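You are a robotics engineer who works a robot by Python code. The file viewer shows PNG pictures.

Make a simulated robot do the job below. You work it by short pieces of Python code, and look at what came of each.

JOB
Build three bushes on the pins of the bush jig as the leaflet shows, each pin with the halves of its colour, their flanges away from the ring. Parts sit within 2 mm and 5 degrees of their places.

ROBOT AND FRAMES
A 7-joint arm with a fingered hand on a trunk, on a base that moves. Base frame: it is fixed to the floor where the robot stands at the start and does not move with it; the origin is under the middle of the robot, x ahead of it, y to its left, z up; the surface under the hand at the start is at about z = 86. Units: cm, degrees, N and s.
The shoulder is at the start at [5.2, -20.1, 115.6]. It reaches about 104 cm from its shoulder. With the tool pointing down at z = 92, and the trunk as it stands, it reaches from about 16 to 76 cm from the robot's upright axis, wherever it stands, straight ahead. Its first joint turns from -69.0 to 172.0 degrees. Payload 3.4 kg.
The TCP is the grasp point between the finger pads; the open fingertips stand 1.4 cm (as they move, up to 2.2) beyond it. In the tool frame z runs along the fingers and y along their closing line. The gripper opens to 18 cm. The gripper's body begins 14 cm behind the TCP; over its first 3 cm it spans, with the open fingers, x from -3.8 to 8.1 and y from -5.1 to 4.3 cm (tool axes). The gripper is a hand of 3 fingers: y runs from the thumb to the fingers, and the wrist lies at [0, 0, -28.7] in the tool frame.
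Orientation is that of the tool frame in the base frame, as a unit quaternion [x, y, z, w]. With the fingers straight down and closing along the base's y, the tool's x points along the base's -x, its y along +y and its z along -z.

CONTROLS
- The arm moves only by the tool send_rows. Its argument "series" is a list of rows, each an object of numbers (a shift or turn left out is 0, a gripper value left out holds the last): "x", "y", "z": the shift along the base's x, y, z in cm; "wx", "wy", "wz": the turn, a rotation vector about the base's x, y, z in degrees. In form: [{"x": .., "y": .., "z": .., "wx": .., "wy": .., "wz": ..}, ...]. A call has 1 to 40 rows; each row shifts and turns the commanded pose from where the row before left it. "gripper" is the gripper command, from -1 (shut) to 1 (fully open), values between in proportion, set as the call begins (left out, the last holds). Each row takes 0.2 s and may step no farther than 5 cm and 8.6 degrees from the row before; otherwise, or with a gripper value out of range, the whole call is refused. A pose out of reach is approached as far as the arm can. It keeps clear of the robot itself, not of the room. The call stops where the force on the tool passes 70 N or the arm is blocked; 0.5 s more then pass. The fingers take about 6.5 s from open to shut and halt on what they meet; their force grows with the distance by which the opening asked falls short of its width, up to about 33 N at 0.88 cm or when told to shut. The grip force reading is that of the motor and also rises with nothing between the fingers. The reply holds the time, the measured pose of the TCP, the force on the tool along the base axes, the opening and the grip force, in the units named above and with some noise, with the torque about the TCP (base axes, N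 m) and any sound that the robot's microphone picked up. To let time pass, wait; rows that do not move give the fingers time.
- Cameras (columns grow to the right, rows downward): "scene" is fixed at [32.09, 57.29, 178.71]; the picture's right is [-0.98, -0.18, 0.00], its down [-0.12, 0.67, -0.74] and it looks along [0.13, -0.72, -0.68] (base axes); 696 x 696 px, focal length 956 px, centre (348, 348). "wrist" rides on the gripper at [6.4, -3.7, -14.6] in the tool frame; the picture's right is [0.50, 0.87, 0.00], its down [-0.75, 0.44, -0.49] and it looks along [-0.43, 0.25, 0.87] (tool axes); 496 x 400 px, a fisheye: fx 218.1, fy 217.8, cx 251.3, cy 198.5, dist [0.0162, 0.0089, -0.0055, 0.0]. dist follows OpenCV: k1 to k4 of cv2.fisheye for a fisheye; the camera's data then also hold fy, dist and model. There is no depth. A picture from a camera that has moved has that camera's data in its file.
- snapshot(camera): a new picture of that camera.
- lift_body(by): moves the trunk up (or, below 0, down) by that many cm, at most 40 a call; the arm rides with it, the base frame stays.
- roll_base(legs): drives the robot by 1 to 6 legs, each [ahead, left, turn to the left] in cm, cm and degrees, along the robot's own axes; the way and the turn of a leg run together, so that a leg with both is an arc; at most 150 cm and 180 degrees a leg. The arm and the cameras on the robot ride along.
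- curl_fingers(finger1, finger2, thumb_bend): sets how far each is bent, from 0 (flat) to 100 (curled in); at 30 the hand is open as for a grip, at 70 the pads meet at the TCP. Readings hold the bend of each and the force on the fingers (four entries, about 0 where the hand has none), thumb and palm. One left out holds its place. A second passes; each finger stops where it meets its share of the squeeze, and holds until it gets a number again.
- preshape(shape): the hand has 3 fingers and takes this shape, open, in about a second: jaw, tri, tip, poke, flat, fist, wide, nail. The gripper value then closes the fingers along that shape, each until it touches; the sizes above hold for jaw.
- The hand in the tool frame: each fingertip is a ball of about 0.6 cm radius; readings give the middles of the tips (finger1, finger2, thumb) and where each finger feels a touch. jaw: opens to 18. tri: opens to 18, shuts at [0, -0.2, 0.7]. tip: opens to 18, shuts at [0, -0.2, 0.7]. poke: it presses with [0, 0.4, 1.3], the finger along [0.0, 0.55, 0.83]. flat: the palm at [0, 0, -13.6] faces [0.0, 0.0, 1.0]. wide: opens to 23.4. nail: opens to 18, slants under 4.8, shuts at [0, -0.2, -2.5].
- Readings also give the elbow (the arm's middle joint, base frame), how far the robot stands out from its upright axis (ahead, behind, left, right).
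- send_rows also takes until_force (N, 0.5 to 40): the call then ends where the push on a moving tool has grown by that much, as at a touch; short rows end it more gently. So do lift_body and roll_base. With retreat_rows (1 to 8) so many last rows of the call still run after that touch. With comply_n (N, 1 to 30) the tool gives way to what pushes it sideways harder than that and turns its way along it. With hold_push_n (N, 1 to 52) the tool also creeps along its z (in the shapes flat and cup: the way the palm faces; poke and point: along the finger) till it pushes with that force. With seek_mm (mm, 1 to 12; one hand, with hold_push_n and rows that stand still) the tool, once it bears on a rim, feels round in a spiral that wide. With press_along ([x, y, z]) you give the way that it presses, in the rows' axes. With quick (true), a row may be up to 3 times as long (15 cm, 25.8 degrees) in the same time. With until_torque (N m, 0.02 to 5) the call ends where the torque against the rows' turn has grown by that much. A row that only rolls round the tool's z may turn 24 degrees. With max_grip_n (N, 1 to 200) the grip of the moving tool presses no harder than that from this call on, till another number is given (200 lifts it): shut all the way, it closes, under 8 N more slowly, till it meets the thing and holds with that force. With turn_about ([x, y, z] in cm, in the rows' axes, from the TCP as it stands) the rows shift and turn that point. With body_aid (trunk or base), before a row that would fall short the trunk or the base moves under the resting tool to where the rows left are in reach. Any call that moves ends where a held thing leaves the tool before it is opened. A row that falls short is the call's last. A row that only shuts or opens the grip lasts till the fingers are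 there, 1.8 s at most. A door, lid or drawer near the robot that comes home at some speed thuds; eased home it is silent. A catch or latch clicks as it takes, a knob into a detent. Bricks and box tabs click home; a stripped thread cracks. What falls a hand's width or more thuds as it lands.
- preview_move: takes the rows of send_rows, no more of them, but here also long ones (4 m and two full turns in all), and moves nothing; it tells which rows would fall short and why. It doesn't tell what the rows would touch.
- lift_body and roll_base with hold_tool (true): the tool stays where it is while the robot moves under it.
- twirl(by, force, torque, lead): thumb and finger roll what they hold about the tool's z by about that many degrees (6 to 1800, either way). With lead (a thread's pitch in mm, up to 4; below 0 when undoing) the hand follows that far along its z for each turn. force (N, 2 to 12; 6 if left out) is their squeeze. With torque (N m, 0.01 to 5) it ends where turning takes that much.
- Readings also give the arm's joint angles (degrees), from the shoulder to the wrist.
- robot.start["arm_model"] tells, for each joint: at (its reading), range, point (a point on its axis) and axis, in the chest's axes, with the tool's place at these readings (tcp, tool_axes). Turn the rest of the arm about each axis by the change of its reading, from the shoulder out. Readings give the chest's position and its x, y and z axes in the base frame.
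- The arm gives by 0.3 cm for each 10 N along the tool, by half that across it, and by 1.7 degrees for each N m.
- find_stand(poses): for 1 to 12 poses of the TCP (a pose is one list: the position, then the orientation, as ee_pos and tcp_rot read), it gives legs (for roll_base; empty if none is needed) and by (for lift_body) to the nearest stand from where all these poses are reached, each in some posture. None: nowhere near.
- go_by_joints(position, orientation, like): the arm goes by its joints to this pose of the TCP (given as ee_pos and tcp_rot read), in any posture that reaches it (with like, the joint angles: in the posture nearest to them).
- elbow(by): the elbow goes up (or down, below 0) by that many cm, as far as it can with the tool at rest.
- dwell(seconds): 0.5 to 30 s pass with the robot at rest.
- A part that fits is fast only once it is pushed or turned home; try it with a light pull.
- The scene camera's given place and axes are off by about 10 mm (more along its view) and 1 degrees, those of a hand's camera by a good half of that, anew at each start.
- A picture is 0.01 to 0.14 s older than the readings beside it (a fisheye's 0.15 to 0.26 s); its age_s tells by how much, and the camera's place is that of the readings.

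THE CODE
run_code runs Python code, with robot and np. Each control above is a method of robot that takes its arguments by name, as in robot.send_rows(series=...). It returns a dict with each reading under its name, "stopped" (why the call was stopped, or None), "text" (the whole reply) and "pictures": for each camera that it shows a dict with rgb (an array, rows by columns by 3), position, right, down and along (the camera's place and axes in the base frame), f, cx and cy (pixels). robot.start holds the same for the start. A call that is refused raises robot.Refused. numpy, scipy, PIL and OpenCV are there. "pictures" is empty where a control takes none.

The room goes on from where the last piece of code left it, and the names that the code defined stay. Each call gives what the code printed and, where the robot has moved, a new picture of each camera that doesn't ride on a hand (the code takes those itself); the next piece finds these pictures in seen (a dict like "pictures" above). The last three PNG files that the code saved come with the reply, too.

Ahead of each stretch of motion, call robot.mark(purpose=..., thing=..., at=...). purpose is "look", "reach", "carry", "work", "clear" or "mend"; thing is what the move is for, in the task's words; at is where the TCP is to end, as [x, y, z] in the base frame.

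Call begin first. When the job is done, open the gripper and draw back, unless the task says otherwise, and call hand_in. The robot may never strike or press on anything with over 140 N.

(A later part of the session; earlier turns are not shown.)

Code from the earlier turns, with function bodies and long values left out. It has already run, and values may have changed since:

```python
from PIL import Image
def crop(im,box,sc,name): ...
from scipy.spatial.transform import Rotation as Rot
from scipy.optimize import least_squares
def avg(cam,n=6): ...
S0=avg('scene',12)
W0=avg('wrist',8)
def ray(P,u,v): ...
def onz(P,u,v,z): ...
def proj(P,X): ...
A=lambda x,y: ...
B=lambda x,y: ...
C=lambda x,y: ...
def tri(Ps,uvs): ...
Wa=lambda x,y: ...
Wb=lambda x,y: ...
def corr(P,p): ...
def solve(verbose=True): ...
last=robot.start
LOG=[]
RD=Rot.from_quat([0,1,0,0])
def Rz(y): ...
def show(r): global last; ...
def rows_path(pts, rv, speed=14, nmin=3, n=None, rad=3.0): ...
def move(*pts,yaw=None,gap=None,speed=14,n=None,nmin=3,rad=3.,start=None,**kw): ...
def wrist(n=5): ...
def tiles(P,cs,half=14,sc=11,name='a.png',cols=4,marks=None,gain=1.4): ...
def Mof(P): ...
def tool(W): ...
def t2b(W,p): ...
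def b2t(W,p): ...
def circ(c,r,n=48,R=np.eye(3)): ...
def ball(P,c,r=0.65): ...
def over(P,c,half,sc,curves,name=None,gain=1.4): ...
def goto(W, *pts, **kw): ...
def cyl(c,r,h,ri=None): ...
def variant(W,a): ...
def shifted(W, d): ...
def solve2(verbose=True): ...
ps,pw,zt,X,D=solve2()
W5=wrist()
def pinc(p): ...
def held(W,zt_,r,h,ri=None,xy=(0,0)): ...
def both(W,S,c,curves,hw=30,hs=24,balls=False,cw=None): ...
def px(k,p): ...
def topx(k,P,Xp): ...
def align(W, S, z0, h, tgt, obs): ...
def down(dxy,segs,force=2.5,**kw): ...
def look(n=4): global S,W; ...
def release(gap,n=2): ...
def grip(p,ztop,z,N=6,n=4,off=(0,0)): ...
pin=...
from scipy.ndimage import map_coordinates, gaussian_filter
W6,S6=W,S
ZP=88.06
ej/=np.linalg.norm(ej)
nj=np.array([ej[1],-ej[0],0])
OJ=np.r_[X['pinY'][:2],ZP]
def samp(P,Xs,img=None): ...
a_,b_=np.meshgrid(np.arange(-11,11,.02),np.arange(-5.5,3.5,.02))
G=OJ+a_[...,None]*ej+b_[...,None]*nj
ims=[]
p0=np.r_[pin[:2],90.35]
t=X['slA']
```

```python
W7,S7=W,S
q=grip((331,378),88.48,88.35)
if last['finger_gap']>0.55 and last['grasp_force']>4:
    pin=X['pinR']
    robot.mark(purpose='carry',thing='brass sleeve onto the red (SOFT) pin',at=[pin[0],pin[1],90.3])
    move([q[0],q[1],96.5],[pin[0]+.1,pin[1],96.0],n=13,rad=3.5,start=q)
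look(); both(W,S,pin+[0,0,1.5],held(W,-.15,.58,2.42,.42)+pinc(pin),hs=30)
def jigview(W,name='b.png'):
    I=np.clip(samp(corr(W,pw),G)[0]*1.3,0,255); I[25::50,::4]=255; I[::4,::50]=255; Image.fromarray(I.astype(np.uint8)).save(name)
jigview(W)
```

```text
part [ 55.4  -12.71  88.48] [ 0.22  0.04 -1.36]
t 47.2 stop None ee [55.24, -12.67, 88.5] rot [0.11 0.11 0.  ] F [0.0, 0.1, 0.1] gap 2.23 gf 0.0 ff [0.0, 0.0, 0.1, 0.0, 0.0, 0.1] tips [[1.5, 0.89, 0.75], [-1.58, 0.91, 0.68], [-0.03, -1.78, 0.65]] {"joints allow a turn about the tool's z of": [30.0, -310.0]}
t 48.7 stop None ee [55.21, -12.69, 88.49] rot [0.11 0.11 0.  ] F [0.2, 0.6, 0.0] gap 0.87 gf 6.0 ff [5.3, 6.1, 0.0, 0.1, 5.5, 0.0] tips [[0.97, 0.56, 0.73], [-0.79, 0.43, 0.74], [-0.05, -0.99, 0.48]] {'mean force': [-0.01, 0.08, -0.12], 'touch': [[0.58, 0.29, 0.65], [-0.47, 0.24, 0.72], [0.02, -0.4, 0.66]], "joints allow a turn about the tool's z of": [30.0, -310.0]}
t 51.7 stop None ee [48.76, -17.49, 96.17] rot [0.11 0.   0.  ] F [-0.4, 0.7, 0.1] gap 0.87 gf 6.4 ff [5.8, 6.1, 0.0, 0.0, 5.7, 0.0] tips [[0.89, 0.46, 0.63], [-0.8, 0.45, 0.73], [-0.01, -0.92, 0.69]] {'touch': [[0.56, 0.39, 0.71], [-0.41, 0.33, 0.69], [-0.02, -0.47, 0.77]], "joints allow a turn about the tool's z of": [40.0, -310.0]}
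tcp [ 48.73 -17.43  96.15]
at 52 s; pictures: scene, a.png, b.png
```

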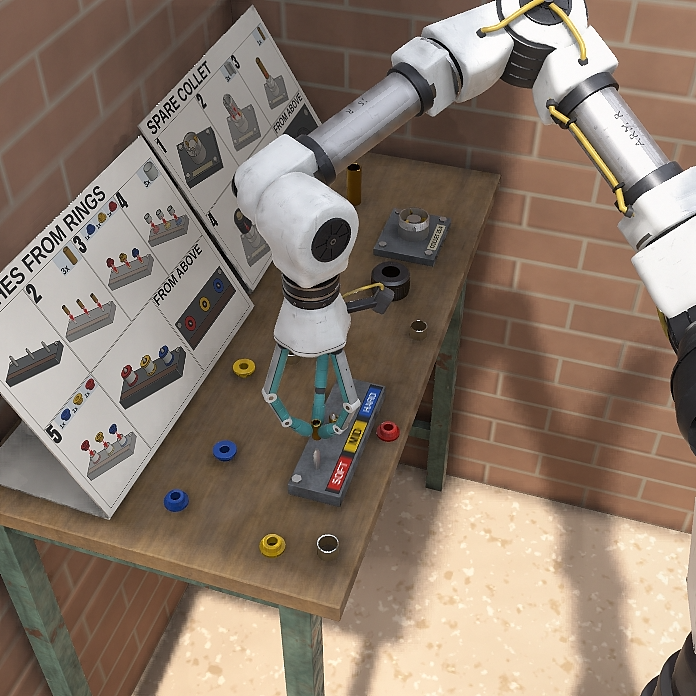

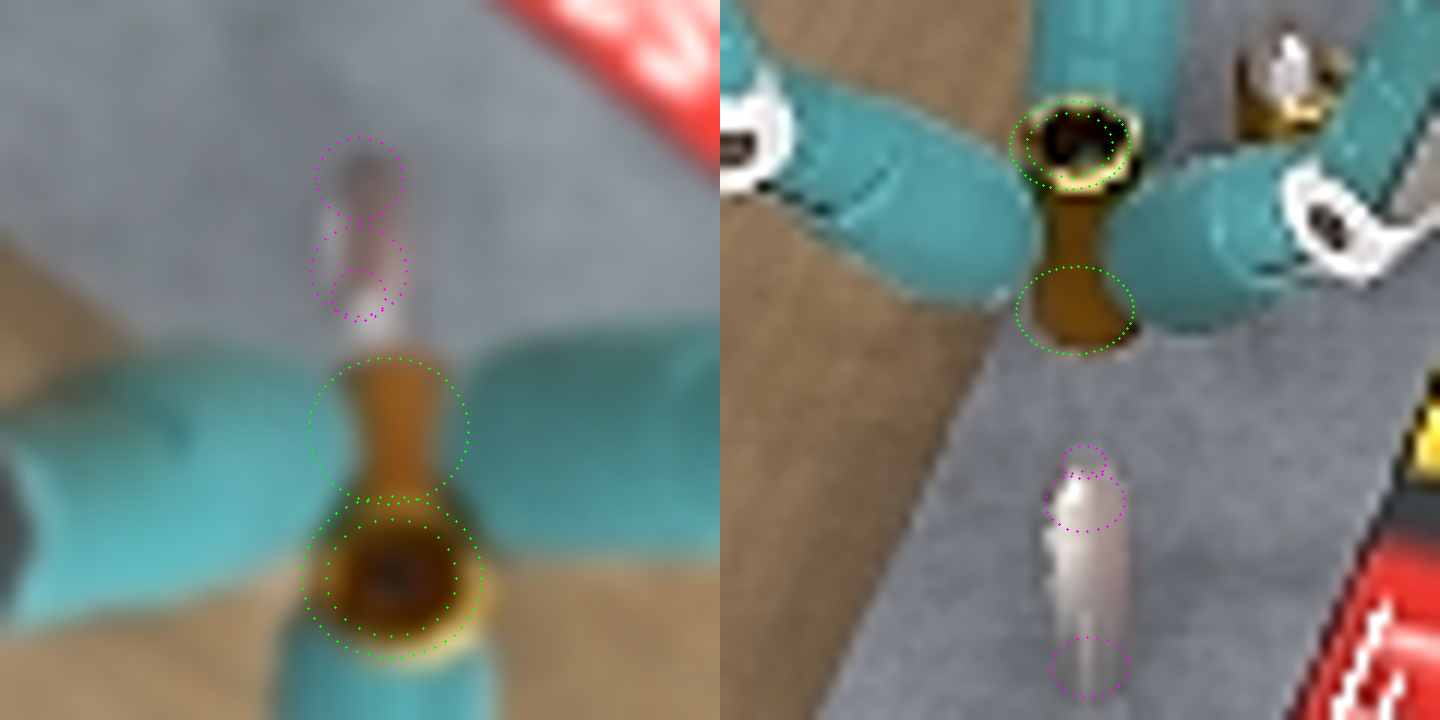

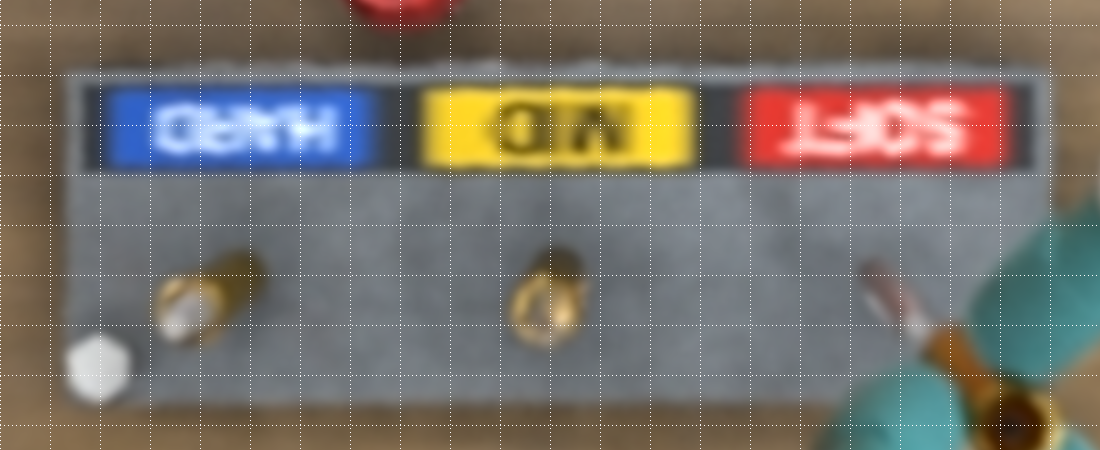

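```python
W8,S8=W,S
dl=align(W,S,-.15,2.42,pin,[('w','held',0,(399,580),.3),('w','held',2.42,(396,420),.5),('w','tgt',0,(370,317),.4),('w','tgt',3.2,(367,190),.5),('s','held',0,(1083,143),.25),('s','held',2.42,(1085,308),.3),('s','tgt',0,(1084,463),.25)])
assert np.abs(dl[:2]).max()<.35
down(dl+[0,.02,0],[(-dl[2]-.45,.5),(1.1,.18),(2.0,.4),(0.75,.11)],force=4)
look(); both(W,S,pin-[0,0,1.5],held(W,-.15,.58,2.42,.42,(0,.05))+pinc(pin))
Wc=corr(W7,pw)
def half(c,up,h=1.15,fl=.3,rb=1.05,rf=1.53,ri=.64):
    c=np.asarray(c)
    if up: return [np.r_[circ(c,ri,24),circ(c,rf)],np.r_[circ(c-[0,0,fl],rf),circ(c-[0,0,h],rb)]]
    return [np.r_[circ(c,ri,24),circ(c,rb)],np.r_[circ(c-[0,0,h-fl],rf),circ(c-[0,0,h],rf)]]
ims=[over(corr(P,p),proj(corr(P,p),X[k]-[0,0,.5]),h,360//(2*h),half(X[k],k[0]=='u')) for P,p,h,ks in ((W7,pw,22,('loY','loB','upB','loR')),(S0,ps,18,('loY','loB','upB','loR'))) for k in ks]
im=Image.new('RGB',(1440,720))
for i,a in enumerate(ims): im.paste(a,(360*(i%4),360*(i//4)))
im.save('b.png')
```

```text
x [-0.06 -0.12 -0.05  0.03  0.04 -0.01  0.01 -0.01  0.    0.02  0.01] res [ 0.  -0.7 -0.2  1.4 -0.2 -0.8  0.2  0.6 -0.6  0.1  0.9 -0.1 -0.2 -0. ] 
to go (bottom) [ 0.13 -0.14 -2.53] (top) [ 0.11 -0.15 -4.95]
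t 57.0 stop None ee [48.75, -17.6, 90.13] rot [0.11 0.   0.  ] F [1.2, 0.1, 3.0] gap 0.92 gf 6.0 ff [5.2, 6.1, 0.0, 0.0, 5.2, 0.0] tips [[0.89, 0.46, 0.63], [-0.94, 0.38, 0.7], [-0.01, -0.92, 0.69]] {'touch': [[0.68, 0.28, 0.73], [-0.52, 0.25, 0.69], [0.0, -0.49, 0.73]], "joints allow a turn about the tool's z of": [40.0, -310.0]}
sank 6.04 of 5.93
tcp [ 48.73 -17.58  90.29]
at 57 s; pictures: scene, a.png, b.png
```

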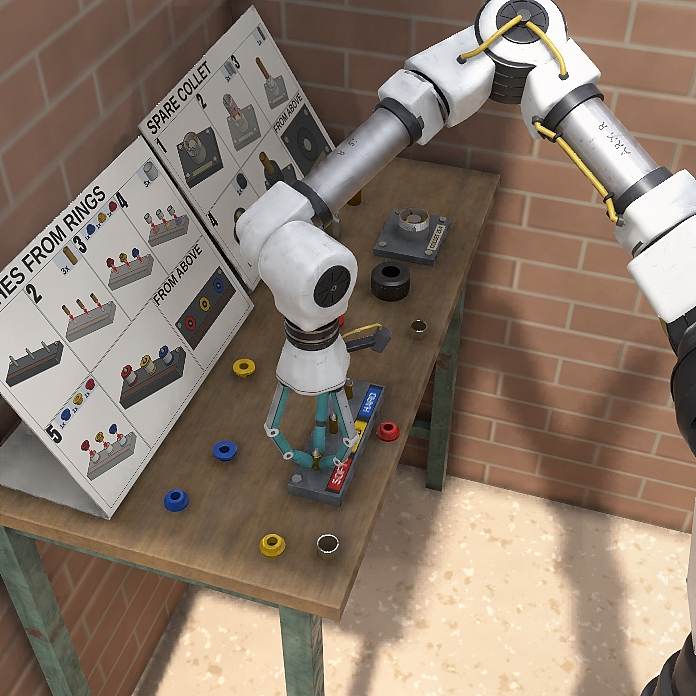

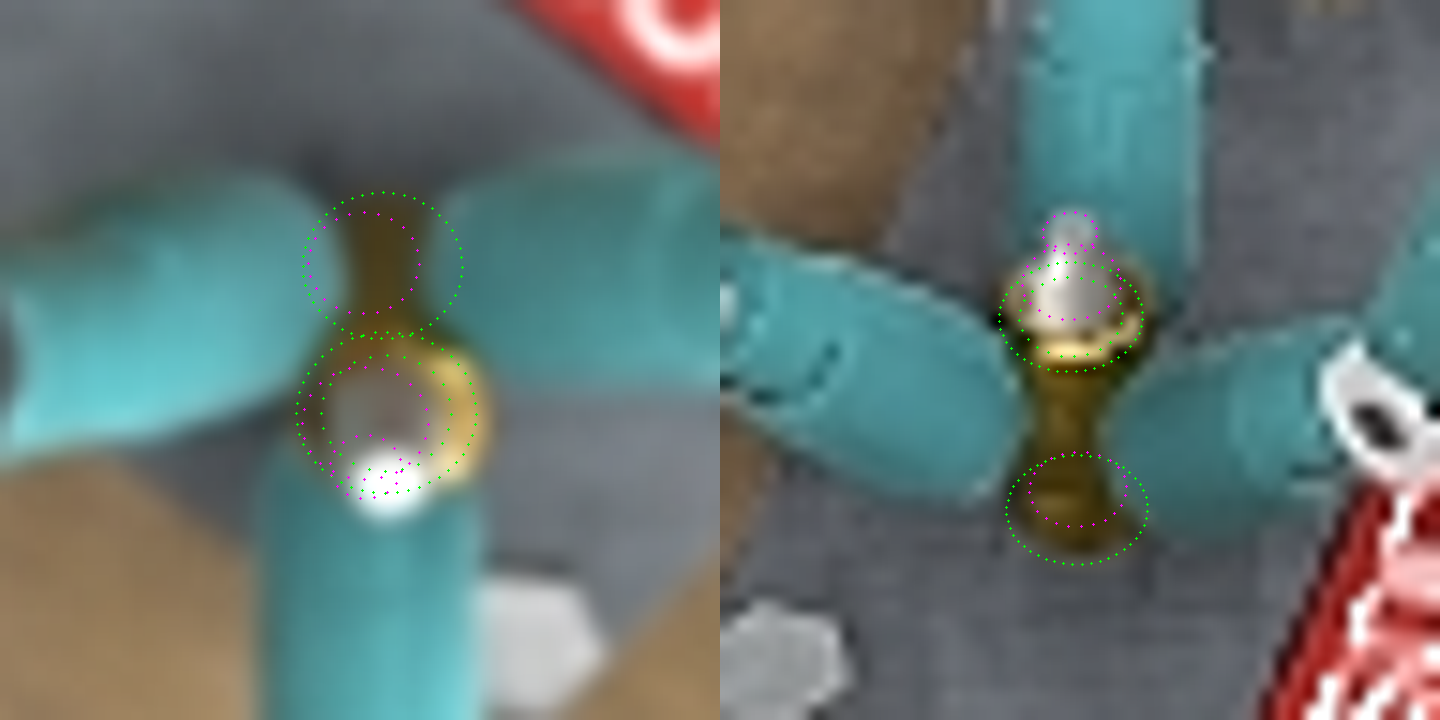

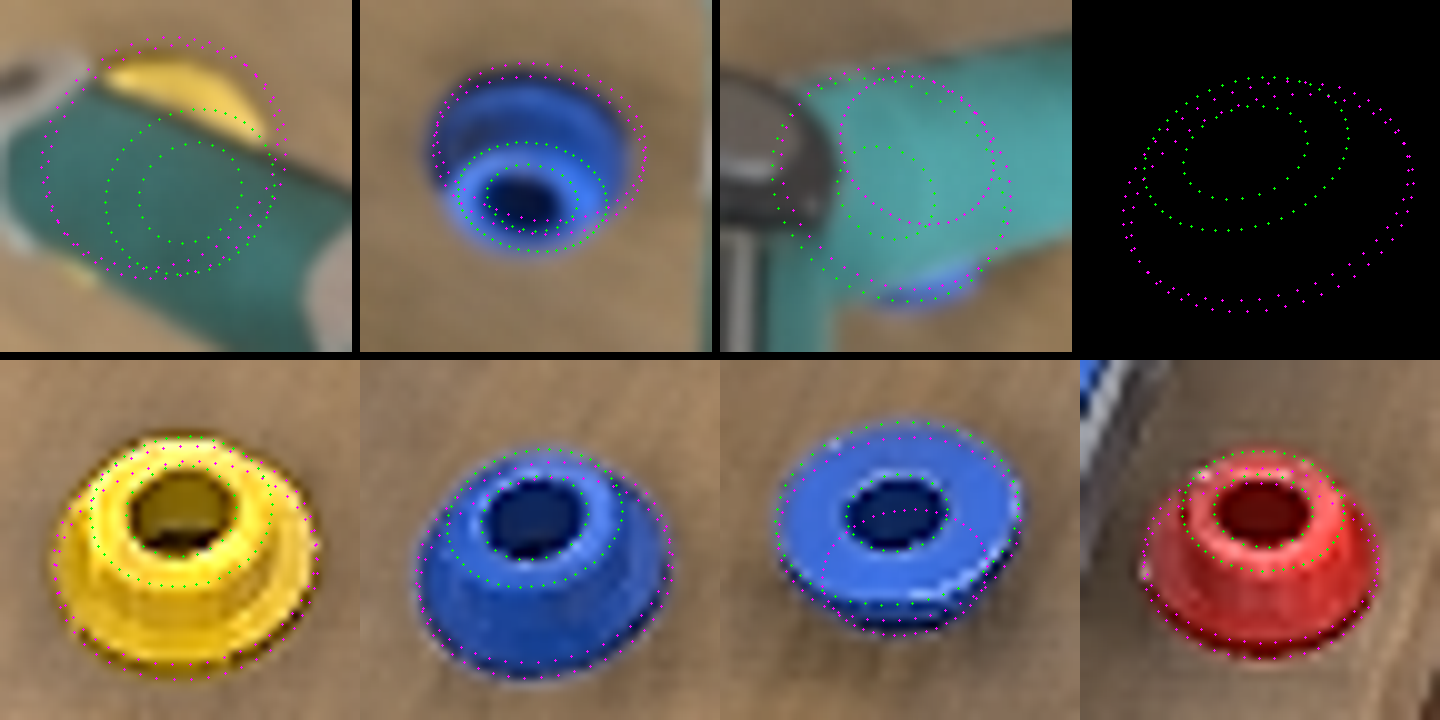

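```python
p0=np.r_[pin[:2],90.2]; t=X['loY']
robot.mark(purpose='clear',thing='sleeve on the red pin',at=[pin[0],pin[1],94])
release(2.3)
robot.mark(purpose='reach',thing='lower yellow half (flange down)',at=[t[0],t[1],87.75])
move([p0[0],p0[1],95],[t[0],t[1],93.5],[t[0],t[1],89.2],n=16,rad=2.2,start=p0,gap=3.3)
look(); both(W,S,t,half(t,False),balls=True,hw=36,hs=30)
```

```text
t 58.4 stop None ee [48.67, -17.59, 90.23] rot [0.11 0.11 0.  ] F [0.1, -0.6, -0.1] gap 2.39 gf 0.1 ff [0.1, 0.0, 0.1, 0.1, 0.0, 0.1] tips [[1.5, 0.88, 0.66], [-1.63, 0.86, 0.67], [0.0, -1.82, 0.77]] {'mean force': [0.35, 0.17, 1.05], "joints allow a turn about the tool's z of": [40.0, -310.0]}
t 62.2 stop None ee [51.84, -6.62, 89.1] rot [0.11 0.11 0.  ] F [-0.1, 0.8, -0.1] gap 3.28 gf 0.0 ff [0.1, 0.0, 0.0, 0.1, 0.0, 0.1] tips [[1.85, 1.02, 0.79], [-1.97, 1.21, 0.74], [0.05, -2.27, 0.73]] {"joints allow a turn about the tool's z of": [0.0, 0.0]}
tcp [51.94 -6.63 89.18]
at 62 s; pictures: scene, a.png
```

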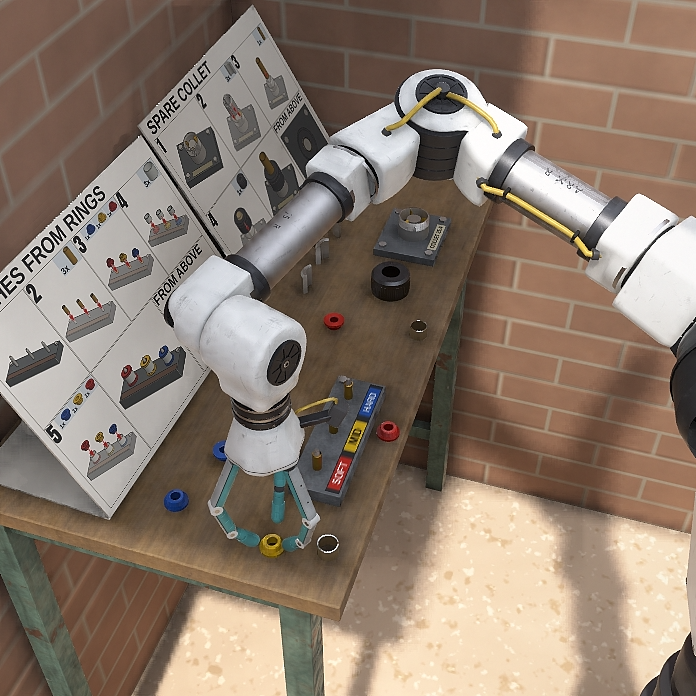

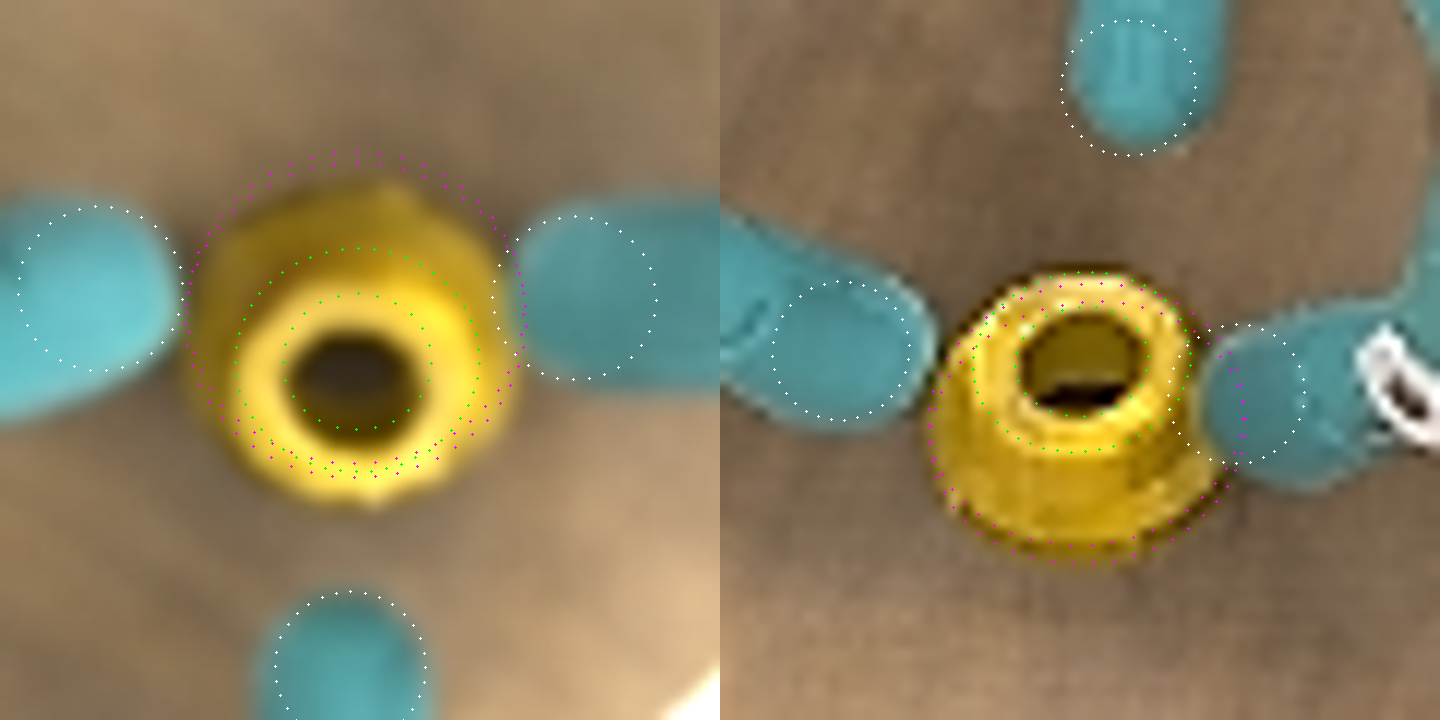

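```python
print(last['joint angles'])
def locate(t,pwrist,stips,pscene=None):
    # true TCP from: part in the wrist picture, fingertips in the scene picture
    def res(x):
        V=shifted(W,np.r_[x[:3],0,0,0]); tt=t+x[3:6]
        r=[(x[:3]-.4*(W['ee']-tool(W)[0]))/[.14,.14,.1],x[3:6]/[.06,.06,.04],(proj(corr(V,pw),tt)-px('w',pwrist))/.3]
        if stips is not None: r.append((proj(corr(S,ps),t2b(V,W['tips'])).mean(0)-px('s',np.mean(stips,0)))/.5)
        if pscene is not None: r.append((proj(corr(S,ps),tt)-px('s',pscene))/.25)
        return np.concatenate(r)
    o=least_squares(res,np.zeros(6)); T=tool(W)[0]+o.x[:3]; d=t+o.x[3:6]-T
    print('x',o.x.round(2),'res',o.fun.round(1),'tcp',T.round(2),'part-tcp',d.round(2)); return d
d=locate(t,(355,391),[(865,352),(1267,405),(1142,80)],(1081,363))
print(robot.preview_move(series=[dict(x=d[0],y=d[1],z=-1.5)])['text'])
```

```text
[-66.4, 147.0, 69.9, 98.6, -76.9, 77.9, 151.7]
x [-0.2  -0.08 -0.07  0.01  0.02  0.  ] res [-1.1 -0.6 -0.4  0.1  0.3  0.1 -0.  -0.2 -0.1 -0.1 -0.1 -0.1] tcp [51.74 -6.71 89.1 ] part-tcp [ 0.14  0.19 -1.89]
would fall short: row 1 (row 1: joint 1, 2 at its end (1 is at the shoulder); short by 1.5 cm and 0.0 degrees; another posture of the arm reaches the last pose; with body_aid the robot looks for a place from which the rows are in reach)
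fingertips at the last pose, as now bent (base frame): [[50.2, -5.2, 86.9], [54.1, -5.1, 86.9], [52.0, -8.6, 86.9]]
at 62 s; pictures: scene
```

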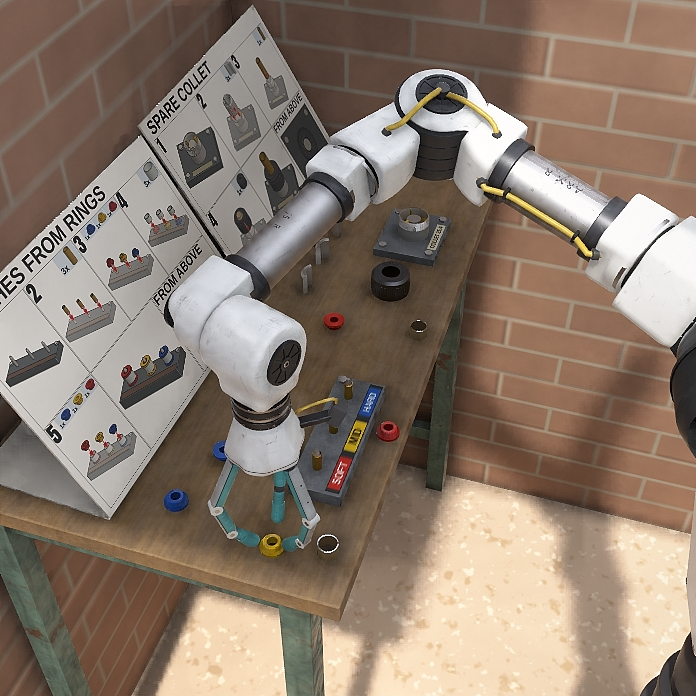

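```python
AM=robot.start['arm_model']; RNG=np.array(AM['range'])
def fk(q,r=None,dz=np.zeros(3)):
    r=r or last; R=np.eye(3); t=np.zeros(3); el=None
    for i in range(7):
        p=np.array(AM['point'][i]); Ri=Rot.from_rotvec(np.array(AM['axis'][i])*np.radians(q[i]-AM['at'][i])).as_matrix()
        if i==3: el=R@p+t
        t=t+R@(p-Ri@p); R=R@Ri
    Cm=np.array(r['chest axes']).T; c=np.array(r['chest position'])+dz
    return c+Cm@(R@AM['tcp']+t),Cm@R@np.array(AM['tool_axes']).T,c+Cm@el
q0=np.array(last['joint angles']); print(fk(q0),last['elbow'],last['chest position'])
def ik(p,yaw,q,fix,val,dz=np.zeros(3)):
    def res(q):
        a,R,e=fk(q,dz=dz); return np.r_[a-p,(Rot.from_matrix(R)*Rz(yaw).inv()).as_rotvec(degrees=True),(e[2] if fix=='ez' else q[fix])-val]
    o=least_squares(res,q); return o.x,o.cost
for name,p in (('loY',[51.9,-6.5,87.7]),('riA',[45.4,-6.9,88]),('loB',[64.9,-11,87.7]),('riC',[39.4,-46.2,88])):
    print(name); q=q0.copy() if name!='riC' else np.array([-12.2,118.5,5.1,113.8,-70,66.3,115.7])
    for ez in range(140,104,-5):
        q,c=ik(np.array(p),0,q,'ez',ez); print(ez,q.round(0),round(c,2),fk(q)[2].round(0),'OK' if ((q>RNG[:,0])&(q<RNG[:,1])).all() else '')
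print([ (l['ee_pos'],l['joint angles'],l['elbow']) for l in LOG[-14::3]])
```

```text
(array([51.54173435, -6.22620447, 89.34122703]), array([[-1.00001541e+00,  1.12645173e-03, -1.64023694e-04],
       [ 1.13268760e-03,  1.00003912e+00, -2.05467653e-03],
       [ 1.85257801e-04, -2.09421090e-03, -9.99953979e-01]]), array([ 38.0669049 , -38.51359924, 124.87222976])) [38.07, -38.6, 124.96] [3.64, -0.54, 115.89]
loY
140 [-40. 167.  25. 102. -40.  45. 130.] 0.0 [ 35. -27. 140.] 
135 [-48. 158.  40. 100. -57.  56. 142.] 0.0 [ 36. -33. 135.] 
130 [-57. 151.  53.  99. -68.  66. 148.] 0.0 [ 37. -36. 130.] 
125 [-66. 147.  67.  98. -77.  75. 151.] 0.0 [ 38. -38. 125.] 
120 [-76. 145.  80.  98. -84.  84. 152.] 0.0 [ 39. -39. 120.] 
115 [-85. 145.  93.  98. -91.  92. 153.] 0.0 [ 39. -40. 115.] 
110 [-95. 146. 107.  98. -98. 101. 152.] 0.0 [ 39. -39. 110.] 
105 [-105.  149.  120.   98. -106.  110.  150.] 0.0 [ 38. -37. 105.] 
riA
140 [-39. 161.  32. 113. -53.  46. 145.] 0.0 [ 33. -31. 140.] 
135 [-47. 153.  45. 111. -65.  57. 153.] 0.0 [ 35. -36. 135.] 
130 [-56. 147.  57. 111. -73.  67. 157.] 0.0 [ 36. -39. 130.] 
125 [-65. 144.  69. 110. -79.  76. 160.] 0.0 [ 37. -41. 125.] OK
120 [-75. 142.  81. 110. -85.  84. 161.] 0.0 [ 37. -41. 120.] 
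115 [-86. 141.  94. 110. -90.  93. 162.] 0.0 [ 37. -42. 115.] 
110 [-96. 143. 106. 110. -96. 101. 161.] 0.0 [ 37. -41. 110.] 
105 [-105.  146.  118.  110. -102.  110.  160.] 0.0 [ 37. -40. 105.] 
loB
140 [-41. 188.  -6.  87.  14.  46.  82.] 0.66 [ 36. -15. 139.] 
135 [-49. 169.  20.  77. -28.  54. 111.] 0.0 [ 38. -26. 135.] 
130 [-57. 159.  41.  74. -51.  64. 122.] 0.0 [ 39. -32. 130.] 
125 [-66. 153.  59.  72. -67.  74. 128.] 0.0 [ 40. -35. 125.] 
120 [-76. 150.  76.  71. -80.  83. 130.] 0.0 [ 40. -36. 120.] 
115 [-85. 150.  94.  71. -92.  93. 131.] 0.0 [ 40. -37. 115.] 
110 [ -95.  151.  112.   71. -105.  102.  129.] 0.0 [ 40. -36. 110.] 
105 [-104.  156.  129.   72. -119.  111.  126.] 0.0 [ 40. -34. 105.] 
riC
140 [ -3. 133. -28. 111. -52.  46.  88.] 0.0 [ 12. -49. 140.] OK
135 [  3. 122. -23. 110. -64.  57.  96.] 0.0 [ 10. -53. 135.] OK
130 [  9. 113. -21. 109. -72.  67. 101.] 0.0 [  8. -56. 130.] OK
125 [ 17. 105. -22. 109. -79.  76. 103.] 0.0 [  7. -58. 125.] OK
120 [ 36.  98. -34. 109. -85.  84. 105.] 0.0 [  6. -58. 120.] OK
115 [ 116.   94. -108.  109.  -90.   93.  105.] 0.0 [  6. -59. 115.] OK
110 [ 168.  100. -153.  109.  -96.  101.  104.] 0.0 [  7. -58. 110.] 
105 [ 182.  108. -159.  109. -102.  110.  103.] 0.0 [  8. -57. 105.] 
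[([46.93, -30.16, 89.83], [-25.4, 131.4, 14.6, 110.7, -61.9, 58.5, 119.8], [21.34, -48.72, 136.11]), ([54.77, -31.78, 88.48], [-36.3, 136.0, 19.0, 95.8, -55.9, 58.5, 111.0], [26.67, -45.9, 134.66]), ([47.61, -23.96, 90.28], [-32.9, 135.3, 26.1, 111.2, -62.8, 59.9, 129.3], [25.39, -46.29, 135.93]), ([55.21, -12.69, 88.49], [-53.9, 146.8, 48.5, 95.3, -65.4, 66.0, 137.7], [35.08, -39.08, 130.82]), ([48.67, -17.59, 90.23], [-46.8, 136.1, 45.9, 108.7, -69.3, 67.7, 140.5], [29.85, -45.29, 131.7])]
at 62 s; pictures: none, as the robot has not moved
```

```python
PP=dict(loY=[51.9,-6.5,87.7],riA=[45.4,-6.9,88],loB=[64.9,-11,87.7],loBup=[64.9,-11,95],upB=[61,-19.2,87.7],upY=[62.3,-34.4,87.7],riC=[39.4,-46.2,88],loR=[41,-26.5,87.7],upR=[51.8,-46.1,87.7])
for h in (8,14,20):
    print('h',h)
    for name,p in PP.items():
        best=None
        for q1 in range(-60,41,10):
            q,c=ik(np.array(p),0,np.array([q1,125,20,100,-60,60,120.]),0,q1,dz=np.array([0,0,h]))
            m=np.minimum(q-RNG[:,0],RNG[:,1]-q).min()
            if c<.01 and (best is None or m>best[0]): best=(round(m),q.round(0))
        print(' ',name,best)
print(robot.find_stand(poses=[list(p)+[0,1,0,0] for p in PP.values()])['text'])
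```

```text
h 8
  loY (-9, array([-60., 156.,  44.,  98., -69.,  54., 148.]))
  riA (-5, array([-60., 152.,  48., 109., -77.,  56., 160.]))
  loB (-18, array([-60., 165.,  28.,  74., -42.,  52., 118.]))
  loBup (-10, array([-60., 157.,  45.,  73., -56.,  66., 124.]))
  upB (-2, array([-60., 149.,  37.,  83., -60.,  56., 122.]))
  upY (6, array([-60., 135.,  34.,  75., -60.,  60., 104.]))
  riC (30, array([-30.,  84.,  30., 108., -97.,  85., 105.]))
  loR (19, array([-40., 128.,  20., 120., -80.,  50., 139.]))
  upR (25, array([-40., 122.,  11.,  88., -62.,  54.,  95.]))
h 14
  loY (-7, array([  40.,   15.,  -28.,  100., -148.,  122.,  125.]))
  riA (-4, array([  40.,   24.,  -37.,  110., -136.,  119.,  139.]))
  loB (-31, array([-60., 178.,   7.,  76., -12.,  38., 100.]))
  loBup (-16, array([-60., 163.,  32.,  73., -45.,  55., 119.]))
  upB (-10, array([  40.,    7.,    1.,   89., -174.,  123.,   88.]))
  upY (2, array([-60., 145.,  15.,  75., -41.,  45.,  95.]))
  riC (39, array([-20.,  87.,   9., 105., -97.,  74., 105.]))
  loR (21, array([  40.,   64.,  -44.,  118., -112.,   94.,  134.]))
  upR (24, array([  40.,   66.,  -34.,   85., -110.,   91.,   98.]))
h 20
  loY (5, array([  40.,   20.,  -36.,   95., -144.,  110.,  128.]))
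  riA (7, array([  40.,   28.,  -45.,  106., -135.,  108.,  140.]))
  loB None
  loBup (-27, array([-60., 174.,  13.,  75., -22.,  41., 106.]))
  upB (5, array([  40.,   18.,  -15.,   81., -155.,  110.,  102.]))
  upY (8, array([  40.,   27.,   -4.,   73., -154.,  107.,   86.]))
  riC (43, array([   0.,   80.,  -14.,  101., -104.,   72.,  104.]))
  loR (30, array([  40.,   63.,  -52.,  114., -116.,   85.,  133.]))
  upR (25, array([  30.,   59.,  -22.,   81., -119.,   90.,   94.]))
legs: []
by: 0.0
at 62 s; pictures: scene
```

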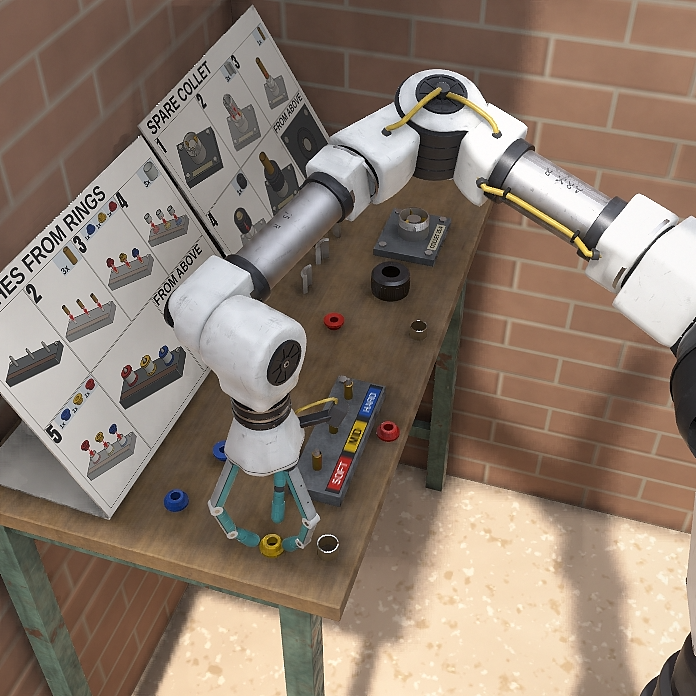

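```python
for dz in ([0,0,-8],[0,0,-15],[0,10,0],[0,16,0],[3,16,0]):
    print('dz',dz); out=[]
    for name,p in PP.items():
        best=None
        for q1 in range(-60,1,6):
            q,c=ik(np.array(p),0,np.array([q1,125,30,100,-60,60,120.]),0,q1,dz=np.array(dz))
            m=np.minimum(q-RNG[:,0],RNG[:,1]-q).min()
            if c<.01 and (best is None or m>best[0]): best=(round(m),q.round(0)[:2].tolist(),fk(q,dz=np.array(dz))[2].round(0).tolist())
        out.append((name,best))
    print(out)
print(last['stands out'])
crop(W['rgb'],(0,0,496,400),2.2,'b.png')
Sc=corr(S0,ps); print([onz(Sc,*p,86.06).round(1) for p in ((342,607),(500,175))], onz(Sc,435,490,0))
```

```text
dz [0, 0, -8]
[('loY', (0, [-60.0, 147.0], [37.0, -39.0, 120.0])), ('riA', (4, [-60.0, 143.0], [35.0, -41.0, 120.0])), ('loB', (-6, [-60.0, 153.0], [39.0, -35.0, 121.0])), ('loBup', (-6, [-60.0, 153.0], [38.0, -35.0, 121.0])), ('upB', (6, [-60.0, 139.0], [34.0, -43.0, 119.0])), ('upY', (14, [-48.0, 133.0], [29.0, -47.0, 122.0])), ('riC', (11, [-54.0, 88.0], [7.0, -59.0, 108.0])), ('loR', (24, [-30.0, 116.0], [18.0, -54.0, 121.0])), ('upR', (32, [-30.0, 113.0], [17.0, -55.0, 119.0]))]
dz [0, 0, -15]
[('loY', (0, [-60.0, 147.0], [37.0, -39.0, 114.0])), ('riA', (5, [-60.0, 142.0], [35.0, -41.0, 114.0])), ('loB', (-6, [-60.0, 153.0], [38.0, -35.0, 114.0])), ('loBup', (-8, [-60.0, 155.0], [39.0, -34.0, 115.0])), ('upB', (6, [-54.0, 141.0], [34.0, -42.0, 115.0])), ('upY', (15, [-48.0, 132.0], [29.0, -47.0, 115.0])), ('riC', (4, [0.0, 93.0], [9.0, -58.0, 104.0])), ('loR', (27, [-24.0, 117.0], [17.0, -53.0, 117.0])), ('upR', (26, [-18.0, 121.0], [17.0, -52.0, 119.0]))]
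dz [0, 10, 0]
[('loY', (9, [-54.0, 138.0], [33.0, -34.0, 129.0])), ('riA', (12, [-48.0, 135.0], [30.0, -36.0, 131.0])), ('loB', (1, [-60.0, 146.0], [37.0, -30.0, 127.0])), ('loBup', (4, [-60.0, 143.0], [36.0, -31.0, 127.0])), ('upB', (12, [-54.0, 135.0], [32.0, -36.0, 128.0])), ('upY', (14, [-48.0, 133.0], [29.0, -38.0, 129.0])), ('riC', (18, [-48.0, 82.0], [4.0, -49.0, 113.0])), ('loR', (28, [-18.0, 106.0], [13.0, -47.0, 125.0])), ('upR', (32, [-30.0, 115.0], [18.0, -45.0, 127.0]))]
dz [0, 16, 0]
[('loY', (14, [-48.0, 133.0], [29.0, -31.0, 130.0])), ('riA', (19, [-42.0, 128.0], [26.0, -33.0, 131.0])), ('loB', (6, [-60.0, 140.0], [35.0, -27.0, 126.0])), ('loBup', (7, [-54.0, 140.0], [33.0, -27.0, 129.0])), ('upB', (12, [-48.0, 135.0], [30.0, -30.0, 130.0])), ('upY', (15, [-48.0, 132.0], [29.0, -32.0, 129.0])), ('riC', (18, [-48.0, 82.0], [4.0, -43.0, 113.0])), ('loR', (33, [-0.0, 101.0], [9.0, -42.0, 123.0])), ('upR', (30, [-36.0, 111.0], [18.0, -40.0, 125.0]))]
dz [3, 16, 0]
[('loY', (18, [-48.0, 129.0], [31.0, -32.0, 129.0])), ('riA', (23, [-42.0, 124.0], [27.0, -35.0, 129.0])), ('loB', (8, [-54.0, 139.0], [36.0, -28.0, 129.0])), ('loBup', (12, [-54.0, 135.0], [35.0, -29.0, 129.0])), ('upB', (18, [-48.0, 128.0], [30.0, -33.0, 128.0])), ('upY', (18, [-48.0, 123.0], [28.0, -36.0, 126.0])), ('riC', (15, [-48.0, 77.0], [4.0, -42.0, 111.0])), ('loR', (21, [-42.0, 85.0], [9.0, -43.0, 114.0])), ('upR', (38, [-24.0, 109.0], [18.0, -40.0, 126.0]))]
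[62.8, 25.5, 23.7, 46.9]
[array([42.5, -0.1, 86.1]), array([ 29.9, -90.7,  86.1])] [ 3.56654796e+01 -8.74845561e+01 -2.84217094e-14]
at 62 s; pictures: b.png
```

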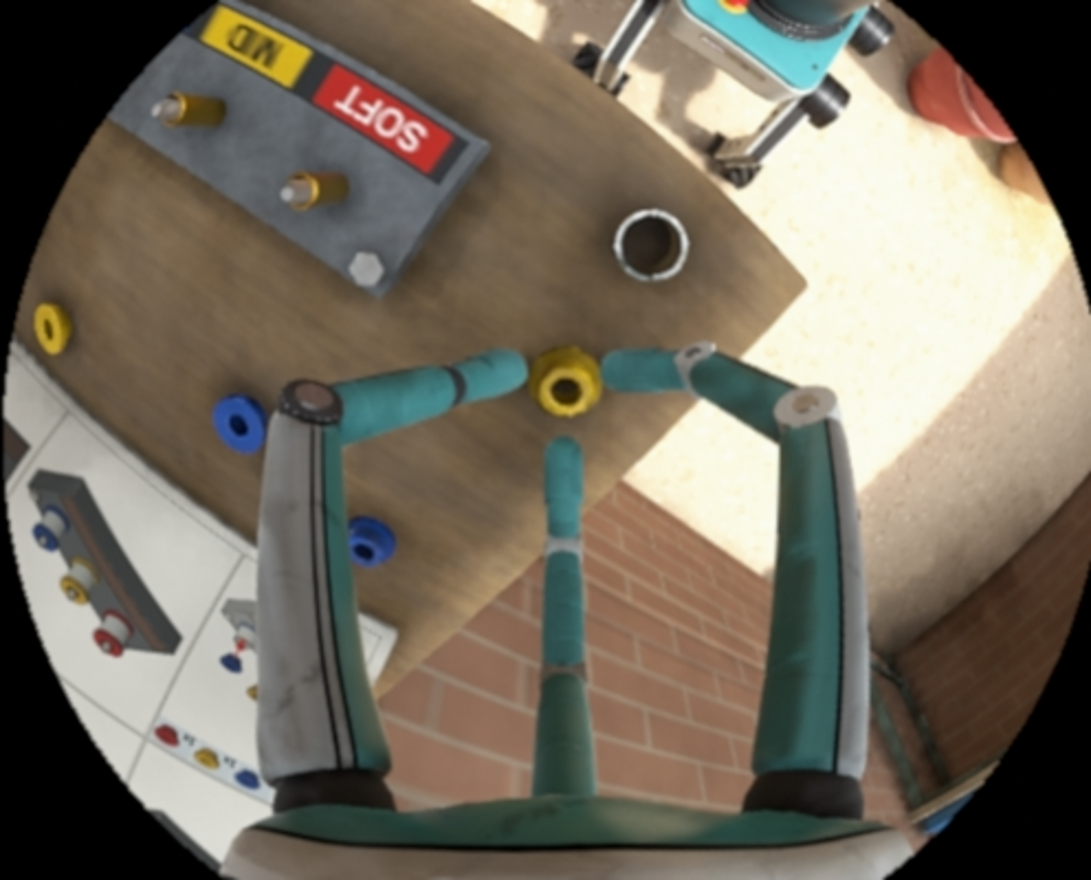

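```python
Wc=corr(W0,pw)
for n,p in dict(pot=(1003,205),pot2=(1025,228),wheelLR=(925,245),wheelLF=(840,292),wheelRF=(712,192),wheelRR=(808,52)).items(): print(n,onz(Wc,p[0]/2.5,p[1]/2.5,0).round(0))
print('pot',onz(corr(W,pw),910/2.2,85/2.2,0).round(0))
save=last
for (ax,ay,th) in ((2,16,0),(0,8,10),(0,10,10),(0,0,18)):
    Rr=Rot.from_euler('z',th,degrees=True).as_matrix(); last=dict(save); last['chest axes']=(Rr@np.array(save['chest axes']).T).T; last['chest position']=Rr@save['chest position']+[ax,ay,0]
    out=[]
    for name,p in PP.items():
        best=None
        for q1 in range(-60,31,6):
            q,c=ik(np.array(p),0,np.array([q1,115,20,100,-60,60,120.]),0,q1)
            m=np.minimum(q-RNG[:,0],RNG[:,1]-q).min()
            if c<.01 and (best is None or m>best[0]): best=(round(m),q.round(0)[[0,1,6]].tolist())
        out.append((name,best))
    print(ax,ay,th,out)
last=save
```

```text
pot [-26.  46.   0.]
pot2 [-27.  56.   0.]
wheelLR [-1. 33.  0.]
wheelLF [23. 21.  0.]
wheelRF [ 20. -19.   0.]
wheelRR [-23. -19.   0.]
pot [-28.  43.   0.]
2 16 0 [('loY', (16, [-48.0, 131.0, 134.0])), ('riA', (22, [-42.0, 125.0, 140.0])), ('loB', (7, [-54.0, 140.0, 112.0])), ('loBup', (10, [-54.0, 137.0, 114.0])), ('upB', (17, [-48.0, 130.0, 107.0])), ('upY', (18, [-48.0, 126.0, 84.0])), ('riC', (16, [-48.0, 78.0, 78.0])), ('loR', (22, [-42.0, 87.0, 111.0])), ('upR', (36, [-30.0, 108.0, 75.0]))]
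0 8 10 [('loY', (18, [-48.0, 128.0, 144.0])), ('riA', (20, [-42.0, 124.0, 152.0])), ('loB', (12, [-54.0, 134.0, 123.0])), ('loBup', (13, [-48.0, 134.0, 122.0])), ('upB', (22, [-42.0, 125.0, 117.0])), ('upY', (30, [-36.0, 117.0, 96.0])), ('riC', (23, [30.0, 124.0, 80.0])), ('loR', (18, [-48.0, 81.0, 124.0])), ('upR', (21, [-42.0, 85.0, 89.0]))]
0 10 10 [('loY', (19, [-42.0, 128.0, 141.0])), ('riA', (23, [-36.0, 124.0, 148.0])), ('loB', (12, [-54.0, 131.0, 121.0])), ('loBup', (16, [-48.0, 131.0, 120.0])), ('upB', (24, [-42.0, 123.0, 115.0])), ('upY', (30, [-36.0, 116.0, 93.0])), ('riC', (23, [30.0, 124.0, 77.0])), ('loR', (17, [-48.0, 78.0, 120.0])), ('upR', (21, [-42.0, 85.0, 85.0]))]
0 0 18 [('loY', (17, [-48.0, 128.0, 155.0])), ('riA', (11, [-36.0, 132.0, 161.0])), ('loB', (14, [-48.0, 133.0, 131.0])), ('loBup', (18, [-48.0, 129.0, 132.0])), ('upB', (24, [-42.0, 118.0, 130.0])), ('upY', (40, [-24.0, 107.0, 110.0])), ('riC', (12, [30.0, 135.0, 86.0])), ('loR', (14, [-48.0, 78.0, 138.0])), ('upR', (14, [-48.0, 74.0, 99.0]))]
at 62 s; pictures: none, as the robot has not moved
```

```python
W9,S9=W,S
robot.mark(purpose='reach',thing='lower yellow half (base steps so the arm reaches it)',at=[t[0],t[1],87.75])
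show(robot.roll_base(legs=[[0.7,8,10]],hold_tool=True)); print(last['joint angles'],last['robot x, y, heading'],last['elbow'])
look(); both(W,S,t,half(t,False),balls=True,hw=36,hs=30); jigview(W); print(Rot.from_matrix(tool(W)[1]@RD.inv().as_matrix()).as_rotvec(degrees=True))
```

```text
t 62.6 stop None ee [51.84, -6.63, 89.1] rot [0.11 0.11 0.  ] F [-0.7, 0.5, -0.3] gap 3.28 gf 0.0 ff [0.1, 0.1, 0.1, 0.0, 0.1, 0.1] tips [[1.85, 1.02, 0.79], [-1.97, 1.21, 0.74], [0.05, -2.27, 0.73]] {'cut short': 'leg 1'}
[-66.4, 147.0, 69.9, 98.6, -76.9, 77.9, 151.7] [0.02, -0.08, 0.3] [37.63, -38.35, 125.1]
tcp [51.94 -6.63 89.19]
[ 0.08083457 -0.00517187 -0.010464  ]
at 63 s; pictures: scene, a.png, b.png
```

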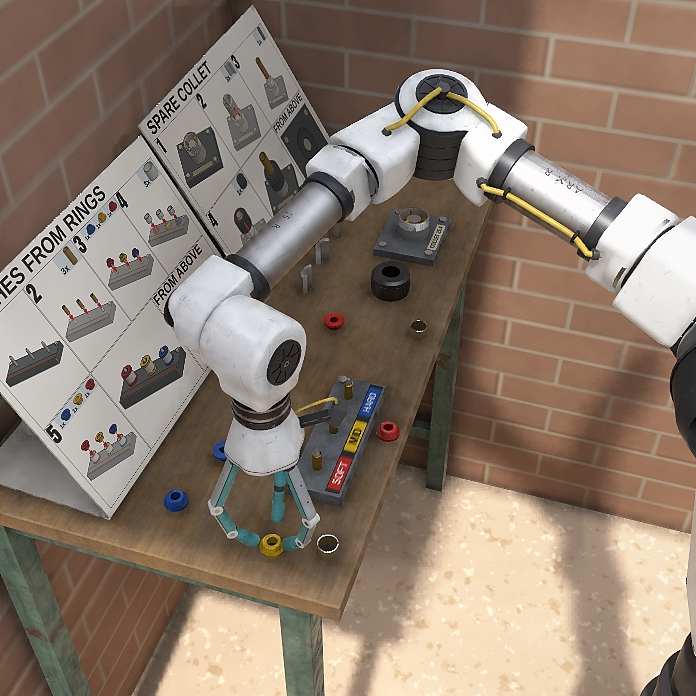

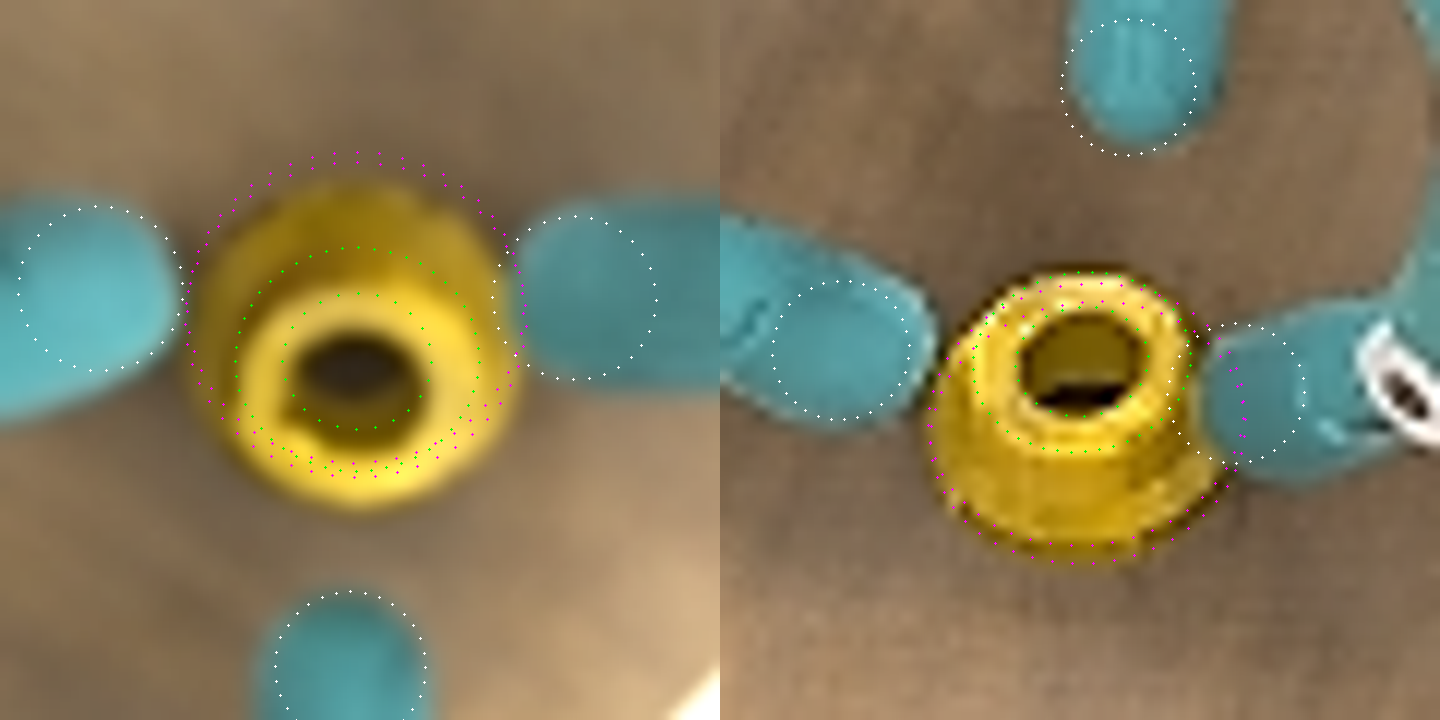

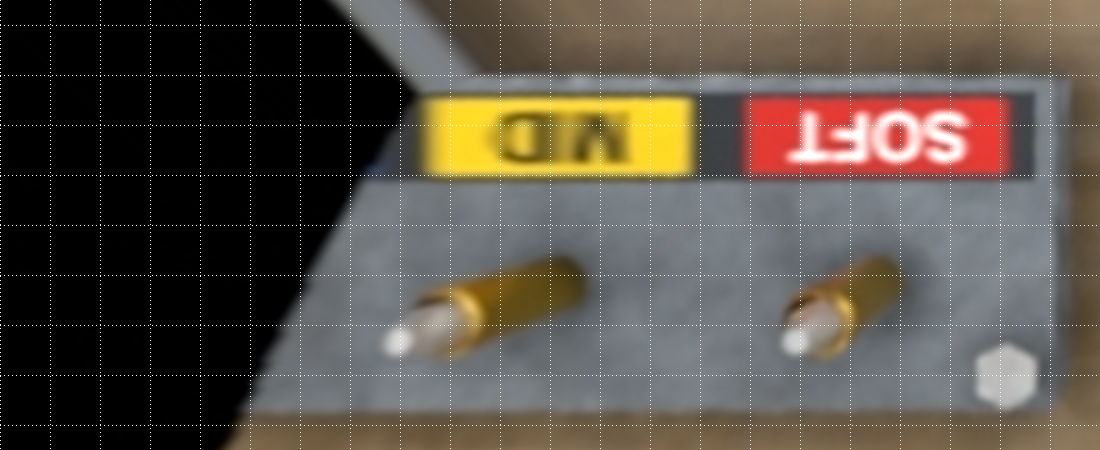

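```python
print(last['text'])
for r in (dict(y=-1),dict(z=1),dict(y=-1,z=1),dict(y=-3,z=2),dict(x=-1,y=-1)):
    print(r,robot.preview_move(series=[r])['text'].split('\n')[0])
```

```text
clock: 62.6
ee_pos: [51.84, -6.63, 89.1]
tcp_rot: [0.0, 1.0, 0.001, -0.001]
force: [-0.7, 0.5, -0.3]
wrist_torque: [0.01, -0.03, -0.02]
finger_gap: 3.28
grasp_force: 0.0
shape: jaw
bend: [63.0, 63.0, 62.0]
finger forces: [0.1, 0.1, 0.1, 0.0, 0.1, 0.1]
fingertips: [[1.85, 1.02, 0.79], [-1.97, 1.21, 0.74], [0.05, -2.27, 0.73]]
joint angles: [-66.4, 147.0, 69.9, 98.6, -76.9, 77.9, 151.7]
elbow: [37.63, -38.35, 125.1]
trunk travel left (down, up): [-26.5, 27.7]
robot x, y, heading: [0.02, -0.08, 0.3]
stands out: [62.8, 25.5, 23.7, 46.9]
chest position: [3.63, -0.54, 115.89]
chest axes: [[0.9939, 0.0004, -0.1101], [0.0, 1.0, 0.0035], [0.1101, -0.0035, 0.9939]]
cut short: leg 1
{'y': -1} every row is in reach
{'z': 1} every row is in reach
{'y': -1, 'z': 1} every row is in reach
{'y': -3, 'z': 2} every row is in reach
{'x': -1, 'y': -1} every row is in reach
at 63 s; pictures: scene
```

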